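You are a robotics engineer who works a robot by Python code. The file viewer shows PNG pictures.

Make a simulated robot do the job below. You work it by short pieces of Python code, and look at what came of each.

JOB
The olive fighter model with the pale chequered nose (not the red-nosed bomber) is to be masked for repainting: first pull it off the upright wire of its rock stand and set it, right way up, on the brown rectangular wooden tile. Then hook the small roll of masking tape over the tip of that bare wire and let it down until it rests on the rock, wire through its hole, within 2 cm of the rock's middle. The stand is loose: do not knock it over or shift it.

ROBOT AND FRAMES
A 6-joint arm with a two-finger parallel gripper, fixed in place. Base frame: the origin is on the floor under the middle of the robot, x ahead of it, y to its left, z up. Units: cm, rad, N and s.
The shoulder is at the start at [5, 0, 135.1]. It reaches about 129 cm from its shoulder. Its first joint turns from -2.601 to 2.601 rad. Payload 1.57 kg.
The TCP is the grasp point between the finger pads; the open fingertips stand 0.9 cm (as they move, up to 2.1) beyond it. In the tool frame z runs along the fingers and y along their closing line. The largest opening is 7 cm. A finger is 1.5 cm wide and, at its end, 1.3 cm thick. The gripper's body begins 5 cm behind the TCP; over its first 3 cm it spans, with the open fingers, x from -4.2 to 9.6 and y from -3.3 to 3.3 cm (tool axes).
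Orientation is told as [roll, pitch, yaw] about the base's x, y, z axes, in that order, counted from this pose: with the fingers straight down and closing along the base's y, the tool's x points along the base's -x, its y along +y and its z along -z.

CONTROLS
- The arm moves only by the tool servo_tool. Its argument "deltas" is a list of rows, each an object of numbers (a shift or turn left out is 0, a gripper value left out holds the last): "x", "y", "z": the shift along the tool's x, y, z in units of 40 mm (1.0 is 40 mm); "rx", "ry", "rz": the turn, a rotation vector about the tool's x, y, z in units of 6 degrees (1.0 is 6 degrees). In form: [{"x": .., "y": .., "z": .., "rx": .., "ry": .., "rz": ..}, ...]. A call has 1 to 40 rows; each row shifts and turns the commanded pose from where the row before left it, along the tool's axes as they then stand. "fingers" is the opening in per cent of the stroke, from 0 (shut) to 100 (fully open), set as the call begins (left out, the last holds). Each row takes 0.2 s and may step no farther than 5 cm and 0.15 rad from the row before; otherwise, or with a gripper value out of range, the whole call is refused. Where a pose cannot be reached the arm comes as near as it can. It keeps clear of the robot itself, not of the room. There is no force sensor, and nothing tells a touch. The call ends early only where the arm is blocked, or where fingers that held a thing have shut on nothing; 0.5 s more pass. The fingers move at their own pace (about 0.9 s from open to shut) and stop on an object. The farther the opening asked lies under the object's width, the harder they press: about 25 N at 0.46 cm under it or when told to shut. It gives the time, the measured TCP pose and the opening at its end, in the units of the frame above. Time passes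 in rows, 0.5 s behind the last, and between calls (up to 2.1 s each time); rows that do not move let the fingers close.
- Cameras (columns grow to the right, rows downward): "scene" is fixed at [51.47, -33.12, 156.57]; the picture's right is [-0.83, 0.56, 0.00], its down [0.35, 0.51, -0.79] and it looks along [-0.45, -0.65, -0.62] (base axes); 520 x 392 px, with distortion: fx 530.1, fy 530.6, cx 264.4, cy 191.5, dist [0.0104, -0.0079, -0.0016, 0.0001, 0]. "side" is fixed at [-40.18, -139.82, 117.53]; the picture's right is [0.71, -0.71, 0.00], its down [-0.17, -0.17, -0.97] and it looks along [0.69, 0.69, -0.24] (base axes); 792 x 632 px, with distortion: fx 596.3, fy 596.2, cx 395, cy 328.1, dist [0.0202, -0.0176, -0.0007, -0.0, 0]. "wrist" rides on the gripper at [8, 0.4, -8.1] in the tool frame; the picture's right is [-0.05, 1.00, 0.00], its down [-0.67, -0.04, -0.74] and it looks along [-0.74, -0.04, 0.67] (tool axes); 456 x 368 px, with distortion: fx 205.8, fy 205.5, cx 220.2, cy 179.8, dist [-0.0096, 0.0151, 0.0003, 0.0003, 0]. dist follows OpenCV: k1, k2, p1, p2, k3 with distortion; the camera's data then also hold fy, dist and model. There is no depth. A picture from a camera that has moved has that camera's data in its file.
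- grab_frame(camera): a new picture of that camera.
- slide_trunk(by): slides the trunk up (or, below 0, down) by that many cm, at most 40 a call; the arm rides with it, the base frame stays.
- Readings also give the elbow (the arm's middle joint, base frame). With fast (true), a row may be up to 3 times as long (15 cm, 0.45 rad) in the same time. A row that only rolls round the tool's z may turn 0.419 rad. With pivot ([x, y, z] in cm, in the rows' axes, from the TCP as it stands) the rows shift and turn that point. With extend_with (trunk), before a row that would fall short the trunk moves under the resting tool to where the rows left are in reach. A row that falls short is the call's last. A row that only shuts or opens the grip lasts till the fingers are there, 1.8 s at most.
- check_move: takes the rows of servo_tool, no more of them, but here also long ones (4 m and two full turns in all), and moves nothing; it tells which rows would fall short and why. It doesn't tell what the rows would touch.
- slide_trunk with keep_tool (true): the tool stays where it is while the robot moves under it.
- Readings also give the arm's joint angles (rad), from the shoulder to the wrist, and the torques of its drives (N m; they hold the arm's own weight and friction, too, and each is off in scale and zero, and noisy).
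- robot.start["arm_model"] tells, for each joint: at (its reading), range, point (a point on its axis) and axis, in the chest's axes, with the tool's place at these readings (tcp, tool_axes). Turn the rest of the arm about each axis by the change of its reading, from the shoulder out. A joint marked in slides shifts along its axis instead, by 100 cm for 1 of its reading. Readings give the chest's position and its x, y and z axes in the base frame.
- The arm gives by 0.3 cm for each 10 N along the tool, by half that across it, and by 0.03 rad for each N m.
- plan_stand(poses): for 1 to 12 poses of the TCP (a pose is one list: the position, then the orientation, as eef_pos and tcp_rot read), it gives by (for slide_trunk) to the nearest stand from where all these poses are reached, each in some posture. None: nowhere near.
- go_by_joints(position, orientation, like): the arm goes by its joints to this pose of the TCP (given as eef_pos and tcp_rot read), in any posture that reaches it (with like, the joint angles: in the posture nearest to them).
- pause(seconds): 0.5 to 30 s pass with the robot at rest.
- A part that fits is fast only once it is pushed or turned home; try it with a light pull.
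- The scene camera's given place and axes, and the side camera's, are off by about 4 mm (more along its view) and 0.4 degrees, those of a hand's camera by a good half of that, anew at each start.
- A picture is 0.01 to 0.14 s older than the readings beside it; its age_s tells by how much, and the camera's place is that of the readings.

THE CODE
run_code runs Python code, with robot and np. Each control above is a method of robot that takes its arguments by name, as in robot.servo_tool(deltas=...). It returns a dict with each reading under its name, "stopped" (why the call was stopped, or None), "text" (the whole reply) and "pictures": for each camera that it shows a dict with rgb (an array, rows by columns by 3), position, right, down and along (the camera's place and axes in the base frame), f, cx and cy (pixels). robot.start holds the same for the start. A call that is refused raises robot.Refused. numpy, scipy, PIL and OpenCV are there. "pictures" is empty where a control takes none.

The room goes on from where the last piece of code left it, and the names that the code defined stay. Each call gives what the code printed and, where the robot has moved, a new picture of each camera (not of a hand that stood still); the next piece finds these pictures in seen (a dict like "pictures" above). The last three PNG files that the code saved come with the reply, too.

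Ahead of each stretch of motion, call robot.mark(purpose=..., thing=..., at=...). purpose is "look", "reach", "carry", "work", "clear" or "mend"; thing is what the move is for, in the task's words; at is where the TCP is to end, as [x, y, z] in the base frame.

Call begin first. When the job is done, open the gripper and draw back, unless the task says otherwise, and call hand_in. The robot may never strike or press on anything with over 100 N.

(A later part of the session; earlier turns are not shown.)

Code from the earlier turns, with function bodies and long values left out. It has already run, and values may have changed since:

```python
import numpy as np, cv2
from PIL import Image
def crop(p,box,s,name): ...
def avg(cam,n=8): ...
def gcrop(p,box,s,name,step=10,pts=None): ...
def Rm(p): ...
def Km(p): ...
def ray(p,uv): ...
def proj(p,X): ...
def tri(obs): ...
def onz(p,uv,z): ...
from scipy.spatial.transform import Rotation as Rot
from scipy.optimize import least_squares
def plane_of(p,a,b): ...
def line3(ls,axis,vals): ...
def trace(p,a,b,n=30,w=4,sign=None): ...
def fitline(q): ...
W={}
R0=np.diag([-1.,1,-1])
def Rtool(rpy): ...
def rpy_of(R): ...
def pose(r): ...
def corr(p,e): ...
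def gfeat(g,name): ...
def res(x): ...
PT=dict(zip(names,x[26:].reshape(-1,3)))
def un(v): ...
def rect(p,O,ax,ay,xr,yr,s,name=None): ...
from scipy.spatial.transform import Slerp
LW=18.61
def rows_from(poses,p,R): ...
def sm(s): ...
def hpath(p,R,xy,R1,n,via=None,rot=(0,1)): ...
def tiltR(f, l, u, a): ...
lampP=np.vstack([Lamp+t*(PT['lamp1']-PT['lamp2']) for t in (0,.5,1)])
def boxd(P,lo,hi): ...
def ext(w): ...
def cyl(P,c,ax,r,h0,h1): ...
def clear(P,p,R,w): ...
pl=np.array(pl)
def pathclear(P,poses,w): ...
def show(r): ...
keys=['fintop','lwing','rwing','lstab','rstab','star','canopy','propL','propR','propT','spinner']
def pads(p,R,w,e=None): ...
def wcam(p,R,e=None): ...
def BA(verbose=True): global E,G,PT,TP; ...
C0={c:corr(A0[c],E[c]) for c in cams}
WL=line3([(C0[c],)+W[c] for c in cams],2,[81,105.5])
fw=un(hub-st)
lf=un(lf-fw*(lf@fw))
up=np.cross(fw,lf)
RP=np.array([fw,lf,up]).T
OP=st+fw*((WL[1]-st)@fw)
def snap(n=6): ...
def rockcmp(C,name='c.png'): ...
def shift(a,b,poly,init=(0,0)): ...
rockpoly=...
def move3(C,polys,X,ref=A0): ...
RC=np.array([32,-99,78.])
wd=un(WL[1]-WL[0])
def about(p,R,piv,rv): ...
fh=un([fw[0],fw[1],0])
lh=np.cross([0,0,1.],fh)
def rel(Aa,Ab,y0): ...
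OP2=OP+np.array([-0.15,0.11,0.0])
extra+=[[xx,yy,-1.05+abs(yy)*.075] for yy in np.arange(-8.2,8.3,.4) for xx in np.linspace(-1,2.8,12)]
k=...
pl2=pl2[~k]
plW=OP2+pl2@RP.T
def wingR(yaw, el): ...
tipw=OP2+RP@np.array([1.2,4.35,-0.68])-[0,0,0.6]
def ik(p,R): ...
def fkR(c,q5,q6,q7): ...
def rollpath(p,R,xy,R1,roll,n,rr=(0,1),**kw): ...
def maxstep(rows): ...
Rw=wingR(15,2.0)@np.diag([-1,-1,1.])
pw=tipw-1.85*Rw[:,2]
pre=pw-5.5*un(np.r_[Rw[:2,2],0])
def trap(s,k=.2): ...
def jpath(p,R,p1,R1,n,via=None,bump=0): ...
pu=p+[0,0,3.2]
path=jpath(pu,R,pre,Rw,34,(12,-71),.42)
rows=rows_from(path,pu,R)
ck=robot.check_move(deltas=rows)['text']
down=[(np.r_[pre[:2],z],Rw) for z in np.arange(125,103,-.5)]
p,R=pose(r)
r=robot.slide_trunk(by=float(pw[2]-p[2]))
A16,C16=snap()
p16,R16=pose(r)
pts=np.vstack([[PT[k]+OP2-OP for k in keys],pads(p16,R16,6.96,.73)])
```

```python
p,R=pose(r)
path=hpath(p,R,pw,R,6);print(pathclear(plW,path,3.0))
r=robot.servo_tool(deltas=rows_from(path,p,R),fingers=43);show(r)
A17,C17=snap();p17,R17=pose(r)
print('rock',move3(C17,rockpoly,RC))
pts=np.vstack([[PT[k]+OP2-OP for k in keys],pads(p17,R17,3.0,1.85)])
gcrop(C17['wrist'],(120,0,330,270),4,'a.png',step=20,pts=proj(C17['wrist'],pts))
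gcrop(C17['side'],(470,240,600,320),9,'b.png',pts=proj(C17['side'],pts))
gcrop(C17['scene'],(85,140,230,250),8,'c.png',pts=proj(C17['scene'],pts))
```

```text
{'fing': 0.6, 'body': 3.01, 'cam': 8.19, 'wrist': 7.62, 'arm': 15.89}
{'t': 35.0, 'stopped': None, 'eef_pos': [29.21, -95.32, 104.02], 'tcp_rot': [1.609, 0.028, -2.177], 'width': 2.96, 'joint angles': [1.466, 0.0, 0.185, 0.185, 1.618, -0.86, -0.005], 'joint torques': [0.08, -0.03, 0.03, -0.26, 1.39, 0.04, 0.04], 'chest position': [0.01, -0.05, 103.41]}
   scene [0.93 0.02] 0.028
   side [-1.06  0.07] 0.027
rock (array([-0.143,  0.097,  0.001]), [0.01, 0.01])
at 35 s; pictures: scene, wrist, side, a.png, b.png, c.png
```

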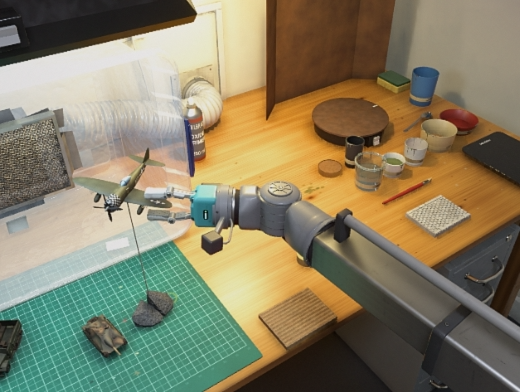

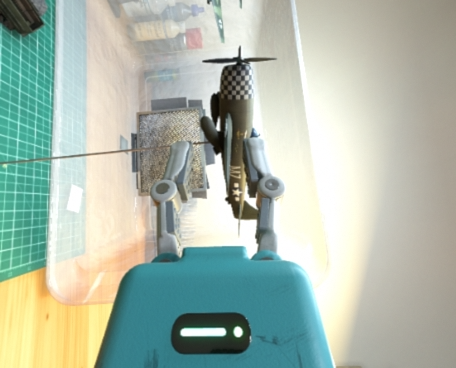

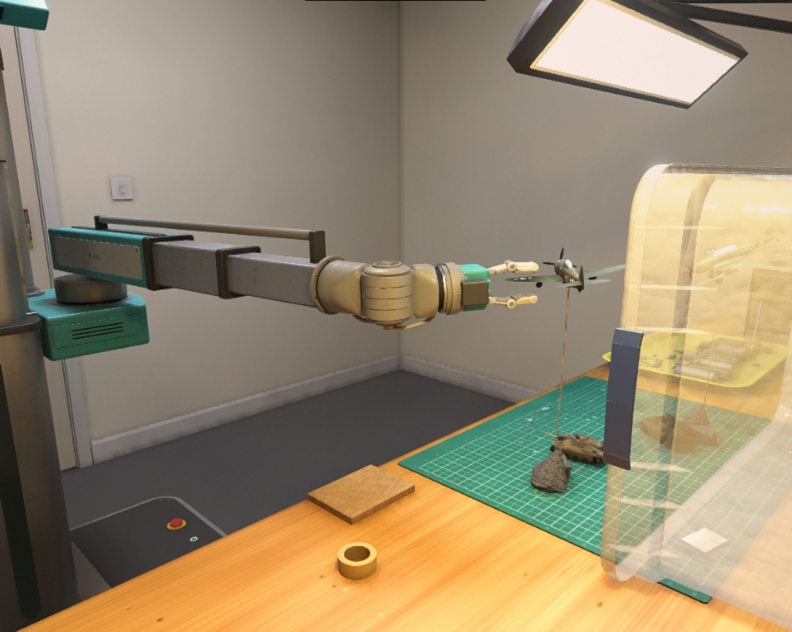

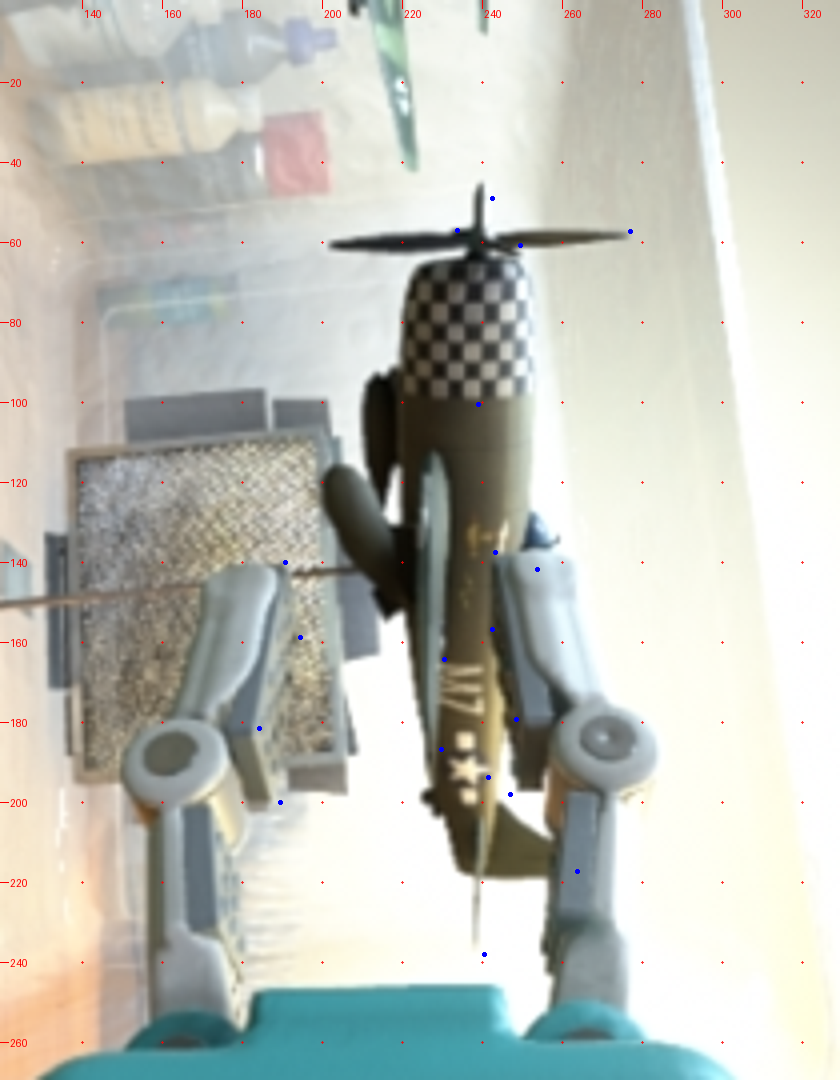

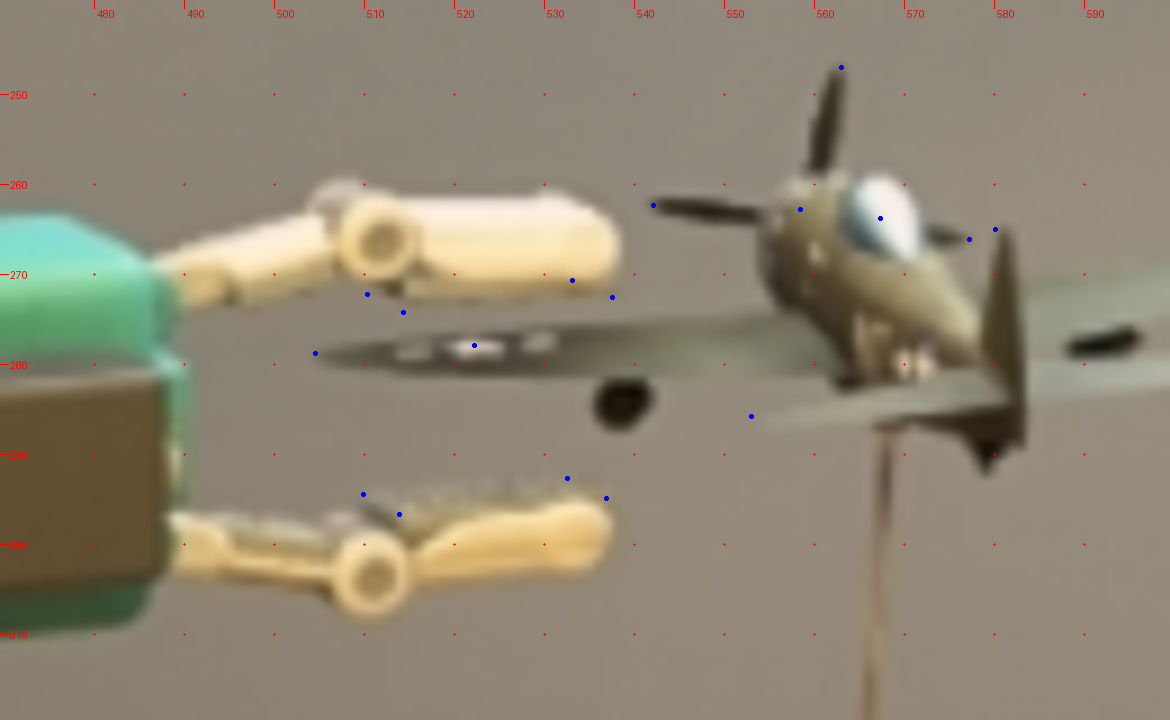

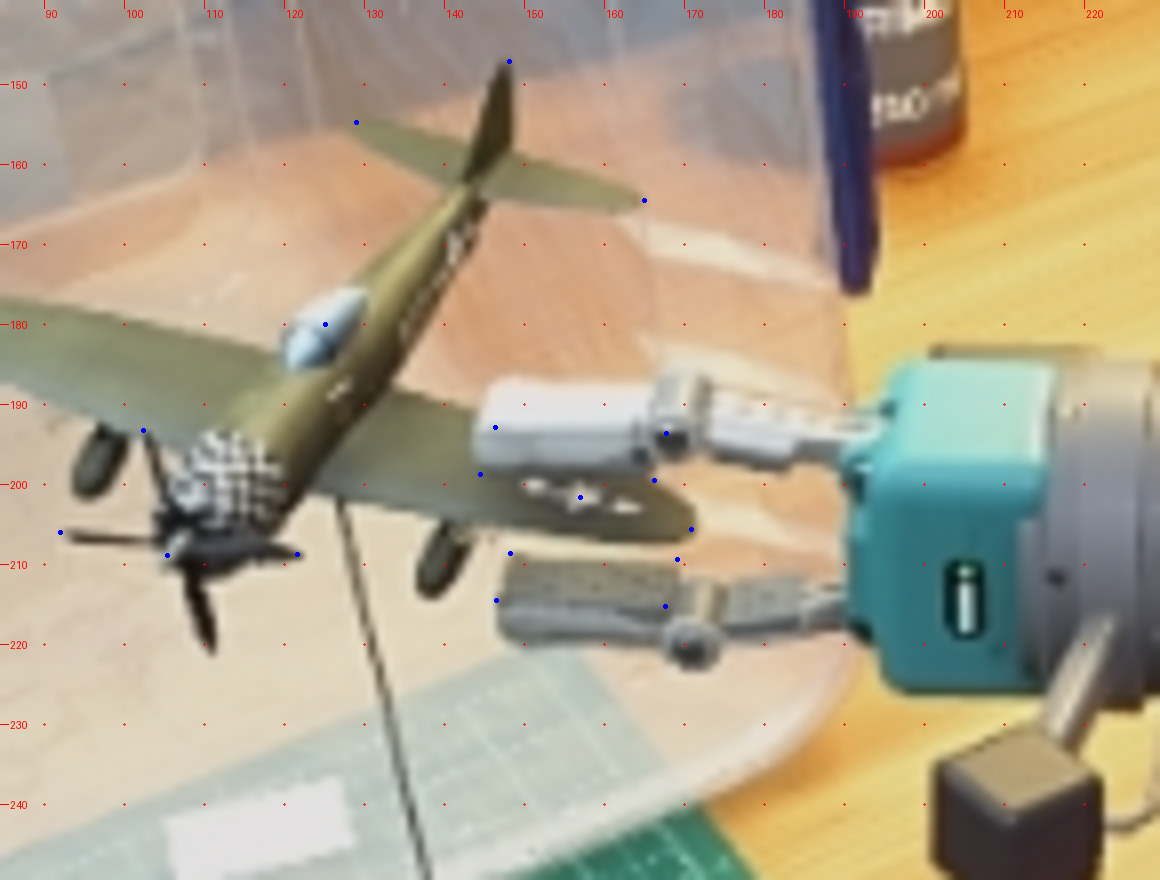

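```python
p,R=pose(r)
piv=np.array([32.2,-100.4,84.0])
tgt=about(p,R,piv,-fh*0.2)
rows=rows_from([tgt,tgt,tgt],p,R);print(maxstep(rows),ik(*tgt).round(2),tgt[0])
robot.mark(purpose='work',thing='olive fighter model, pluck it off the wire',at=[float(v) for v in tgt[0]])
r=robot.servo_tool(deltas=rows,fingers=0,fast=True);show(r);print(r['text'])
A18,C18=snap();p18,R18=pose(r)
print('rock',move3(C18,rockpoly,RC))
gcrop(C18['wrist'],(120,0,330,270),4,'a.png',step=20)
gcrop(C18['side'],(450,190,640,320),6,'b.png')
rockcmp(C18)
```

```text
(np.float64(5.249783578925124), np.float64(0.20000000000000004)) [ 1.49 82.42  1.87 -0.91 -0.21] [ 26.71113756 -92.37592744 107.57645201]
{'t': 35.8, 'stopped': None, 'eef_pos': [26.35, -92.19, 107.6], 'tcp_rot': [1.8, -0.026, -2.174], 'width': 0.23, 'joint angles': [1.491, 0.0, 0.171, 0.171, 1.861, -0.913, -0.206], 'joint torques': [-0.31, -0.02, 0.35, 0.15, 1.65, -0.29, -0.04], 'chest position': [-0.0, -0.03, 103.41]}
t: 35.8
eef_pos: [26.35, -92.19, 107.6]
tcp_rot: [1.8, -0.026, -2.174]
width: 0.23
joint angles: [1.491, 0.0, 0.171, 0.171, 1.861, -0.913, -0.206]
joint torques: [-0.31, -0.02, 0.35, 0.15, 1.65, -0.29, -0.04]
elbow: [10.67, -71.84, 103.19]
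joints allow a turn about the tool's z of: [3.142, -2.793]
trunk travel left (down, up): [-52.8, 44.2]
chest position: [-0.0, -0.03, 103.41]
chest axes: [[1.0, 0.0, 0.0001], [0.0, 1.0, -0.0001], [-0.0001, 0.0001, 1.0]]
   scene [-1.58  4.48] 1.688
   side [-3.  3.] 2.275
rock (array([ 0.408,  0.46 , -0.698]), [0.23, 0.23])
at 36 s; pictures: scene, wrist, side, a.png, b.png, c.png
```

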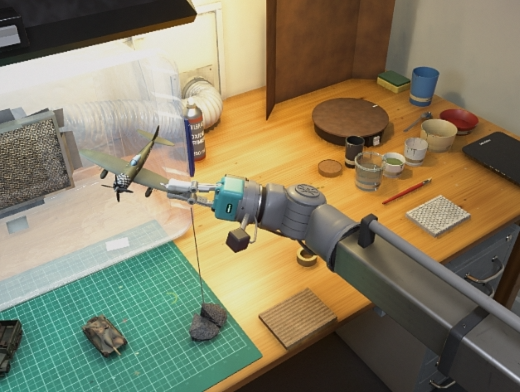

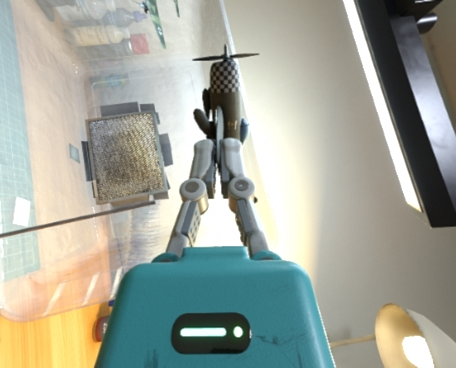

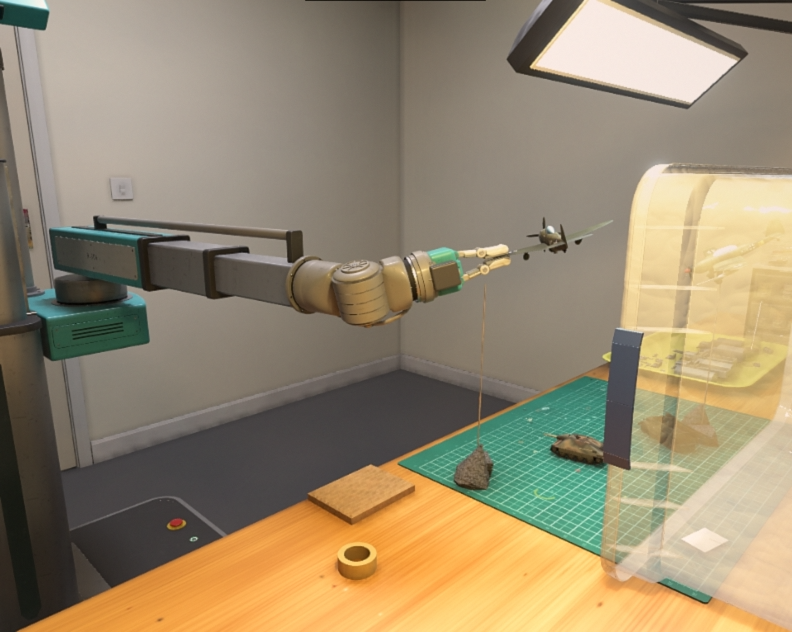

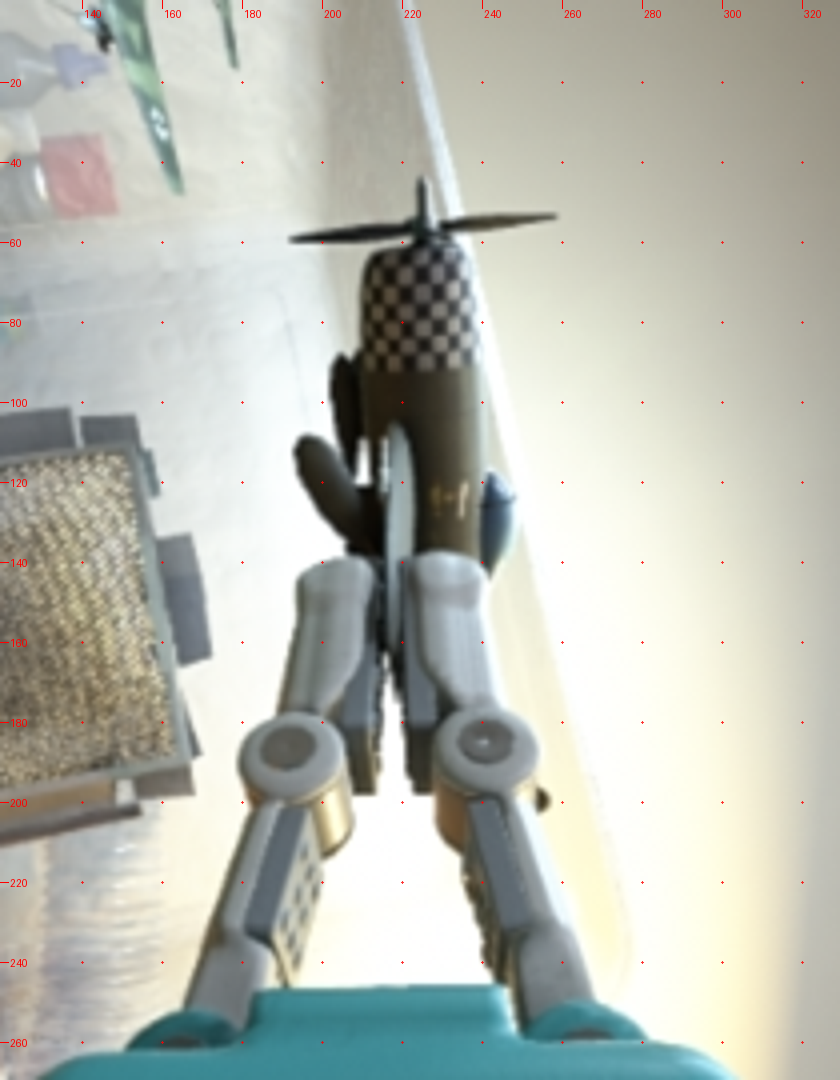

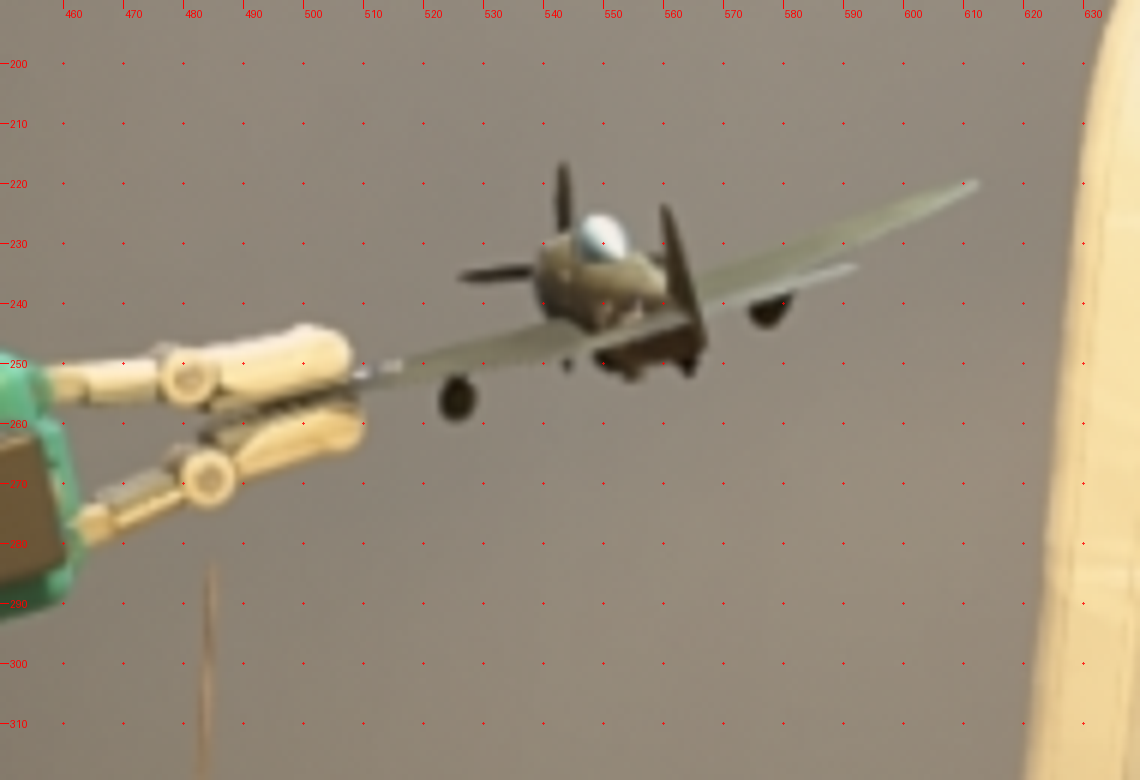

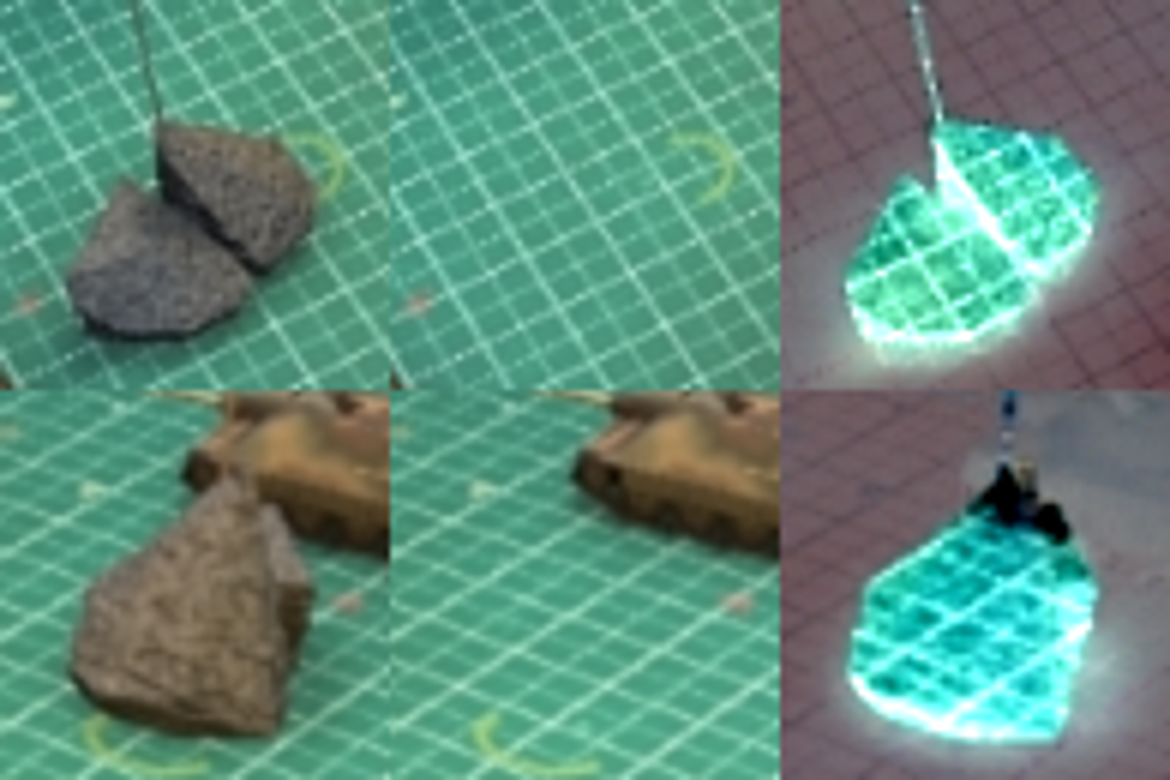

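```python
gcrop(C18['scene'],(70,115,230,235),7,'a.png')
gcrop(C18['scene'],(172,275,247,355),12,'b.png')
gcrop(C18['side'],(438,405,523,500),11,'c.png')
```

```text
at 36 s; pictures: a.png, b.png, c.png
```

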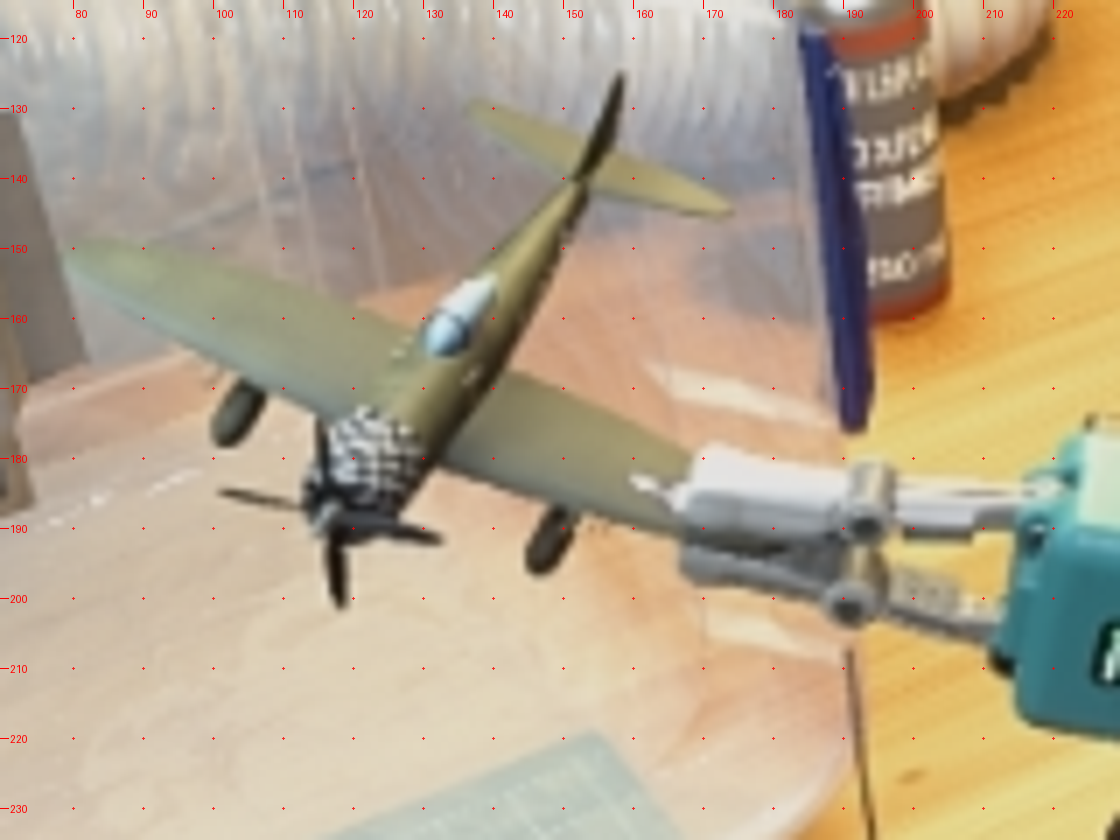

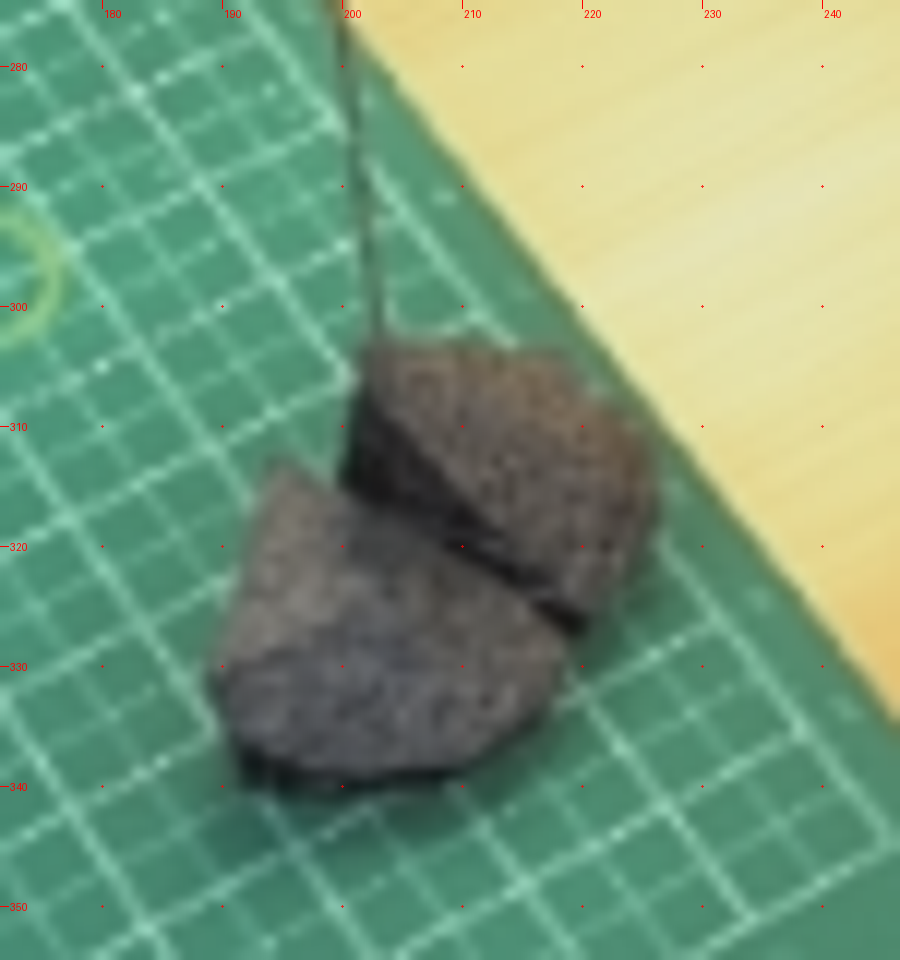

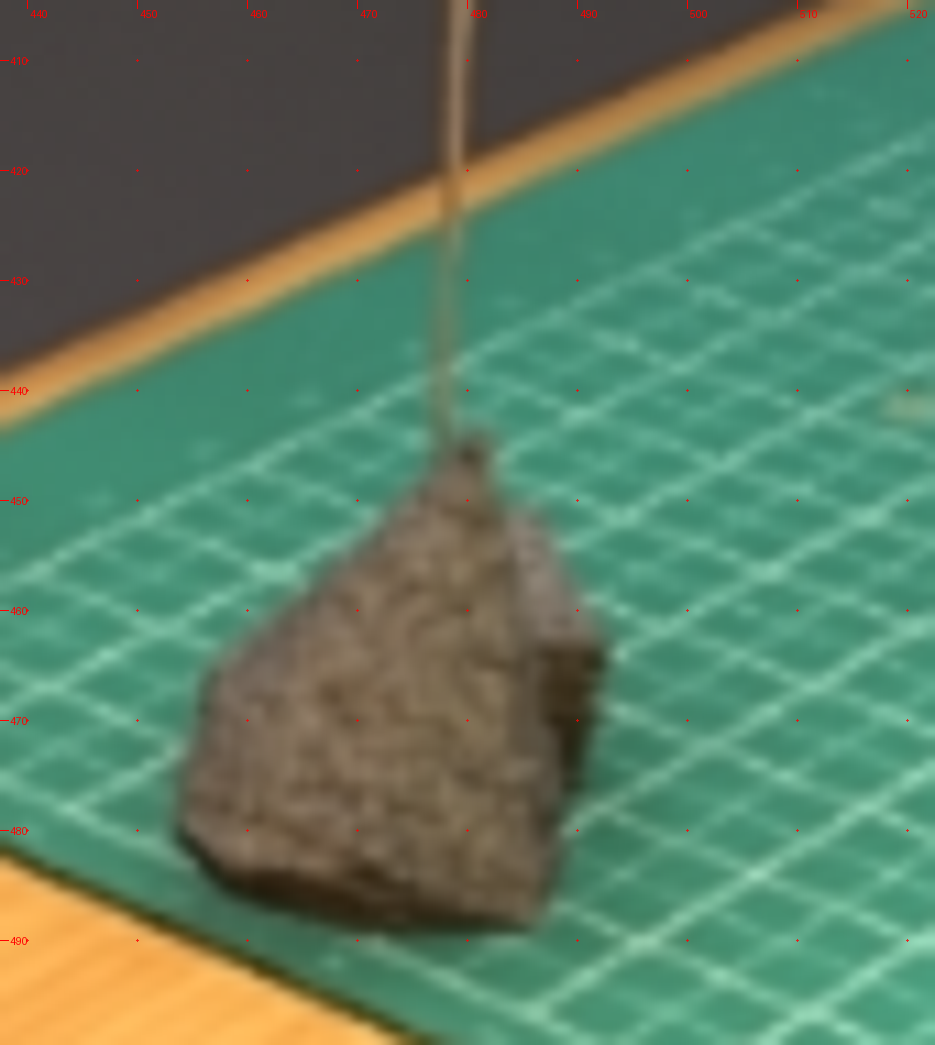

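```python
gcrop(C18['wrist'],(0,170,200,260),5,'a.png')
gcrop(C18['wrist'],(180,35,275,215),6,'b.png')
gcrop(C18['side'],(495,208,620,268),9,'c.png')
```

```text
at 36 s; pictures: a.png, b.png, c.png
```

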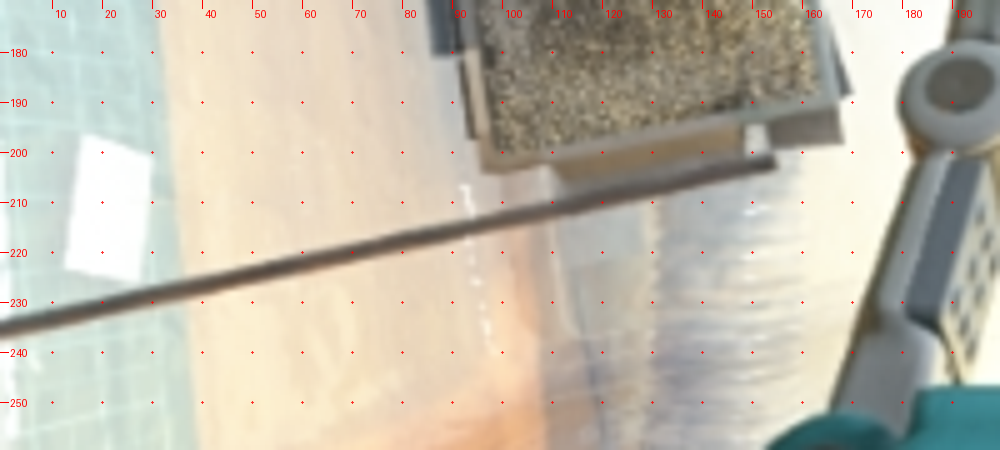

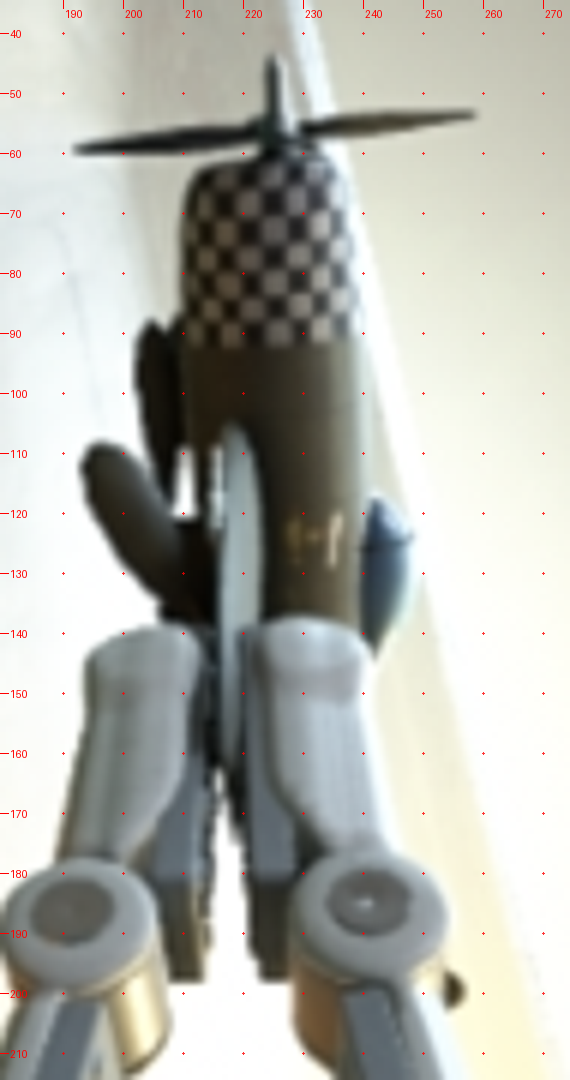

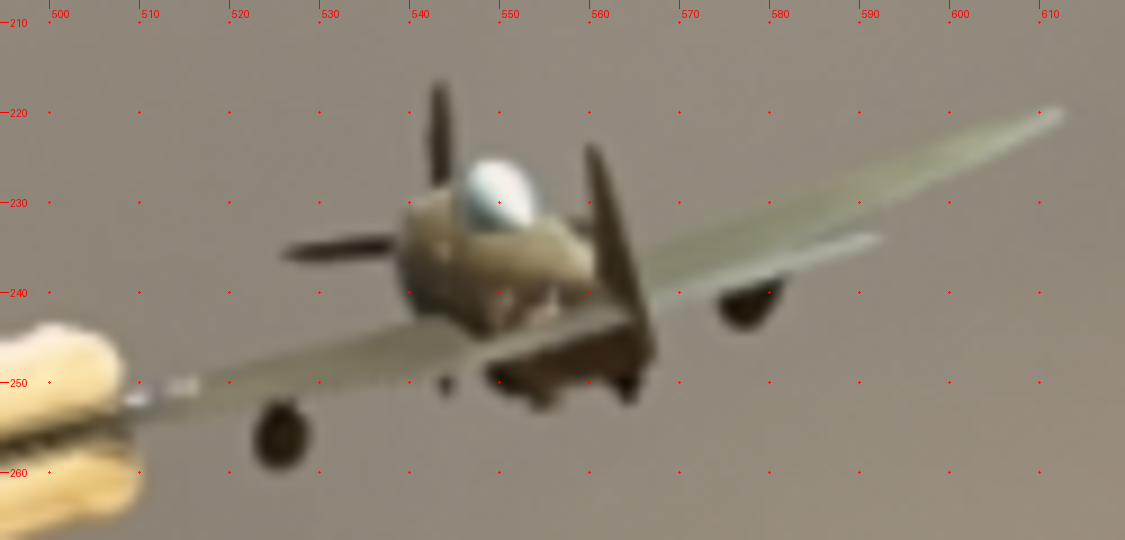

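```python
PM={k:RP.T@(PT[k]-OP) for k in ['fintop','lwing','rwing','lstab','rstab','star','fstar','canopy','propL','propR','propT']}
PM['propB']=np.array([5.62,.57,-2.43])
def fitplane(C,o,O0,R0_):
    def f(x):
        R=Rot.from_rotvec(x[3:]).as_matrix()@R0_
        return np.concatenate([proj(C[c],O0+x[:3]+R@PM[k])[0]-uv for c in o for k,uv in o[c].items()])
    s=least_squares(f,np.zeros(6),loss='soft_l1');print('res',s.fun.round(1));return O0+s.x[:3],Rot.from_rotvec(s.x[3:]).as_matrix()@R0_
def hpr(R): return np.degrees([np.arctan2(R[1,0],R[0,0]),np.arcsin(R[2,0]),np.arcsin(R[2,1])]).round(1)
o={'scene':{'fintop':(158.2,125),'rwing':(78.5,151.3),'lstab':(174.3,144.5),'rstab':(136,129.5),'canopy':(135,159.8),'propL':(133,191.8),'propR':(100.7,184.6),'propB':(118.3,201.5)},
'side':{'fintop':(560.2,223.4),'rwing':(612.8,220),'rstab':(592.7,233.7),'canopy':(550,229.3),'propL':(525.7,235.9),'propT':(543.3,216.3),'propB':(544.1,251.7),'star':(509.3,251.8)}}
O18,Q18=fitplane(C18,o,OP+[-3,3,5],RP);print(O18,hpr(Q18))
print('tip in plane',Q18.T@(p18+2*R18[:,2]-O18));print((Q18.T@R18).round(3))
print('wrist check',proj(C18['wrist'],[O18+Q18@PM[k] for k in('propT','propB','fintop')]).round(1),'(259,53.5),(191.3,59.5),(257,199.5)')
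for n,oo in {'bombnose':dict(wrist=(195,109),scene=(146,196),side=(525.7,258.5)),'rbombnose':dict(wrist=(204.5,88),scene=(101.3,177.8),side=(576.7,242))}.items():
    X,e=tri([(C18[c],uv) for c,uv in oo.items()]);print(n,(Q18.T@(X-O18)).round(2),e)
tipW,e=tri([(C18['scene'],(191,207.2)),(C18['side'],(484.7,283)),(C18['wrist'],(154.8,201.7))]);print('wire tip',tipW,e)
W18={}
for c,a,b in [('scene',(191.3,210),(202.7,299)),('side',(484.5,288),(478.4,420))]:
    q=trace(C18[c],a,b);a,b,rr=fitline(q);W18[c]=(a,b)
WL18=line3([(C18[c],)+W18[c] for c in W18],2,[81,104]);print(WL18)
WL0=line3([(C0[c],)+W[c] for c in W18],2,[81,104]);print(WL0)
rk0={'a':((139.7,298.7),(564.5,453.7)),'b':((130.7,316.3),None),'c':((162.8,315),None),'d':((166,293),(565.5,490.5))}
ex,ey,ez=np.eye(3)
i0=rect(C0['scene'],np.r_[WL0[0,:2],76.5],ex,ey,(-6,6),(-6,6),45);i1=rect(C18['scene'],np.r_[WL18[0,:2],76.5],ex,ey,(-6,6),(-6,6),45)
Image.fromarray(np.hstack([np.array(i0),np.array(i1)])).save('a.png')
rect(C17['wrist'],OP2+3.55*lf-[0,0,.1],fw,up,(-4,8),(-4,3),70,'b.png')
rect(C16['wrist'],OP2-[0,0,.1],fw,up,(-10,8),(-4,3),60,'c.png')
```

```text
res [-0.  -0.4 -0.6 -0.4 -0.8  0.  -0.1 -0.1 -0.  -0.4 -0.3 -0.1 -0.5 -0.1
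  0.3 -0.4  0.2  0.1 -0.7  0.4 -0.6  0.  -0.1  0.2  0.2 -0.3  0.3  0.1
 -0.1  0.2 -1.3  0.8]
[ 31.00606282 -98.32739633 110.39350766] [ 41.5  -1.2 -17. ]
tip in plane [ 1.10751817  6.21858697 -0.52266683]
[[ 0.971 -0.05   0.236]
 [ 0.232 -0.068 -0.97 ]
 [ 0.065  0.996 -0.054]]
wrist check [[258.3  51.3]
 [192.3  59.5]
 [257.3 199.3]] (259,53.5),(191.3,59.5),(257,199.5)
bombnose [ 2.86  3.6  -2.18] [0.02, 0.02, 0.01]
rbombnose [ 2.87 -3.56 -2.23] [0.29, 0.08, 0.23]
wire tip [ 25.33745236 -91.81914488 104.09275902] [0.07, 0.1, 0.08]
[[ 25.05887722 -91.81749072  81.        ]
 [ 25.42823537 -91.82139334 104.        ]]
[[  32.25751986 -100.48042227   81.        ]
 [  32.69351899 -100.51360532  104.        ]]
at 36 s; pictures: a.png, b.png, c.png
```

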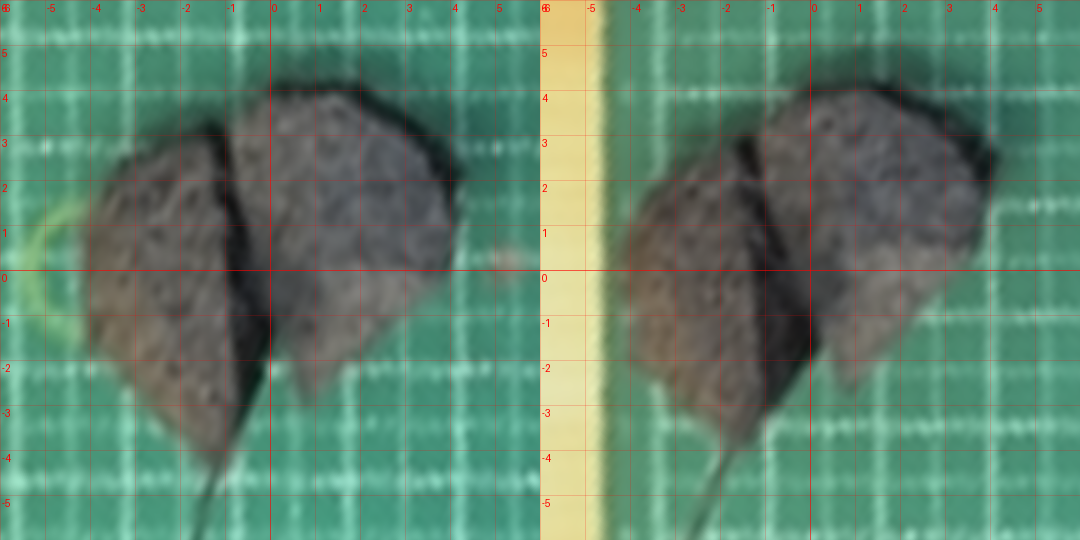

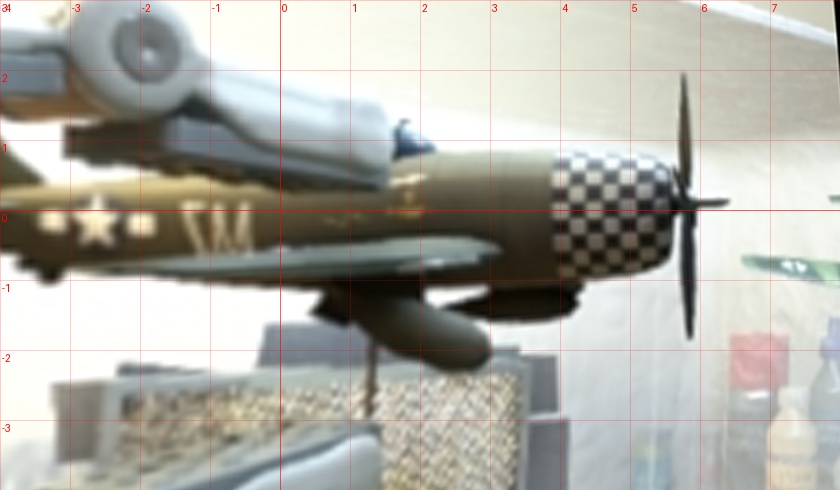

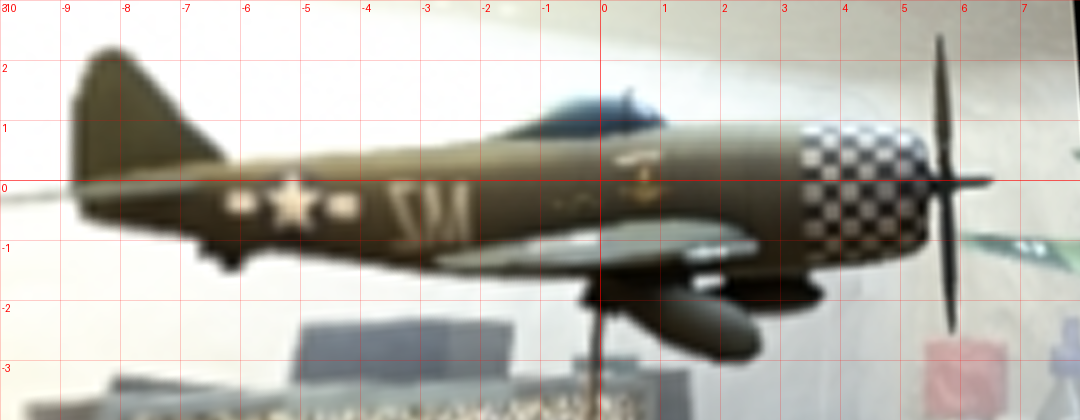

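```python
OinT=R18.T@(O18-p18);QinT=R18.T@Q18
tc=np.mean([PT[k] for k in('tileA','tileB','tileC','tileD')],0)
Qp=Rot.from_euler('yz',[-5.3,0.8],degrees=True).as_matrix()
Op=tc+[1.1,-0.05,2.04]
Rp=Qp@QinT.T;pp=Op-Rp@OinT;print(pp,ik(pp,Rp).round(2))
p,R=pose(r);zw=(p-LW*R[:,2])[2]
yaw=np.radians(0.8-41.5);Rz=lambda a:Rot.from_rotvec([0,0,a]).as_matrix()
lev=Slerp([0,1],Rot.from_matrix([R,Rz(-yaw)@Rp]))
n=22;path=[]
for i in range(1,n+1):
    s=sm(i/n);Q=Rz(yaw*sm((i/n-.15)/.85))@lev(sm((i/n-.3)/.55)).as_matrix()
    O=O18+(Op-O18)*s;q=O-Q@OinT;q[2]=zw+LW*Q[2,2];path.append((q,Q))
wire18=np.array([WL18[0]+(tipW-WL18[0])*t for t in np.linspace(0,1,47)])
print(pathclear(wire18,path,.25),[round(float(np.linalg.norm((q+Q@OinT+pl2@(Q@QinT).T)[:,None]-wire18[None,-12:],axis=2).min()),1) for q,Q in path])
rows=rows_from(path,p,R);print(maxstep(rows));print(np.array([ik(*q)[2:] for q in path[::2]]).round(2).tolist())
ck=robot.check_move(deltas=rows)['text'];print(ck)
dmin=min(np.linalg.norm((q+Q@OinT+pl2@(Q@QinT).T)[:,None]-wire18[None,-12:],axis=2).min() for q,Q in path)
assert 'every row' in ck and dmin>1.8 and min(pathclear(wire18,path,.25).values())>1
robot.mark(purpose='carry',thing='olive fighter model, to the brown wooden tile',at=[float(v) for v in pp])
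r=robot.servo_tool(deltas=rows);show(r)
p,R=pose(r)
assert r['stopped'] is None and r['width']>0.12
r=robot.slide_trunk(by=float(pp[2]+1.2-p[2]));show(r)
A19,C19=snap();p19,R19=pose(r)
O19=p19+R19@OinT;Q19=R19@QinT
pts=np.vstack([[O19+Q19@PM[k] for k in PM],[PT[k] for k in('tileA','tileB','tileC','tileD')]])
gcrop(C19['wrist'],(110,0,300,270),4,'a.png',step=10,pts=proj(C19['wrist'],pts))
gcrop(C19['side'],(280,425,440,535),7,'b.png',pts=proj(C19['side'],pts))
gcrop(C19['scene'],(235,265,355,365),9,'c.png',pts=proj(C19['scene'],pts))
```

```text
[ 11.57245084 -75.19887235  77.74873829] [ 1.54 57.24  1.43 -0.23  0.29]
{'fing': 1.69, 'body': 3.41, 'cam': 9.91, 'wrist': 7.53, 'arm': 16.56} [3.6, 3.5, 3.5, 3.7, 3.8, 3.2, 3.0, 3.2, 3.6, 3.7, 2.8, 2.1, 2.6, 4.0, 5.2, 6.4, 7.5, 8.6, 9.4, 10.0, 10.4, 10.6]
(np.float64(1.6805295353194742), np.float64(0.06800299381075138))
[[1.86, -0.92, -0.21], [1.86, -0.93, -0.2], [1.86, -0.93, -0.2], [1.87, -0.89, -0.22], [1.85, -0.81, -0.21], [1.81, -0.7, -0.15], [1.73, -0.58, -0.06], [1.63, -0.46, 0.06], [1.52, -0.36, 0.19], [1.45, -0.28, 0.27], [1.43, -0.23, 0.29]]
every row is in reach
{'t': 41.0, 'stopped': None, 'eef_pos': [11.86, -75.23, 102.69], 'tcp_rot': [1.539, 0.155, -2.884], 'width': 0.23, 'joint angles': [1.534, 0.0, 0.047, 0.047, 1.429, -0.227, 0.293], 'joint torques': [0.34, -0.04, 0.23, 0.05, 0.36, 0.13, 0.06], 'chest position': [-0.0, -0.05, 103.41]}
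{'t': 44.0, 'stopped': None, 'eef_pos': [11.8, -75.37, 79.0], 'tcp_rot': [1.539, 0.157, -2.884], 'width': 0.23, 'joint angles': [1.536, 0.0, 0.047, 0.047, 1.431, -0.227, 0.291], 'joint torques': [0.12, -0.02, 0.0, 0.01, 0.37, 0.2, 0.06], 'chest position': [0.06, -0.04, 79.68]}
at 44 s; pictures: scene, wrist, side, a.png, b.png, c.png
```

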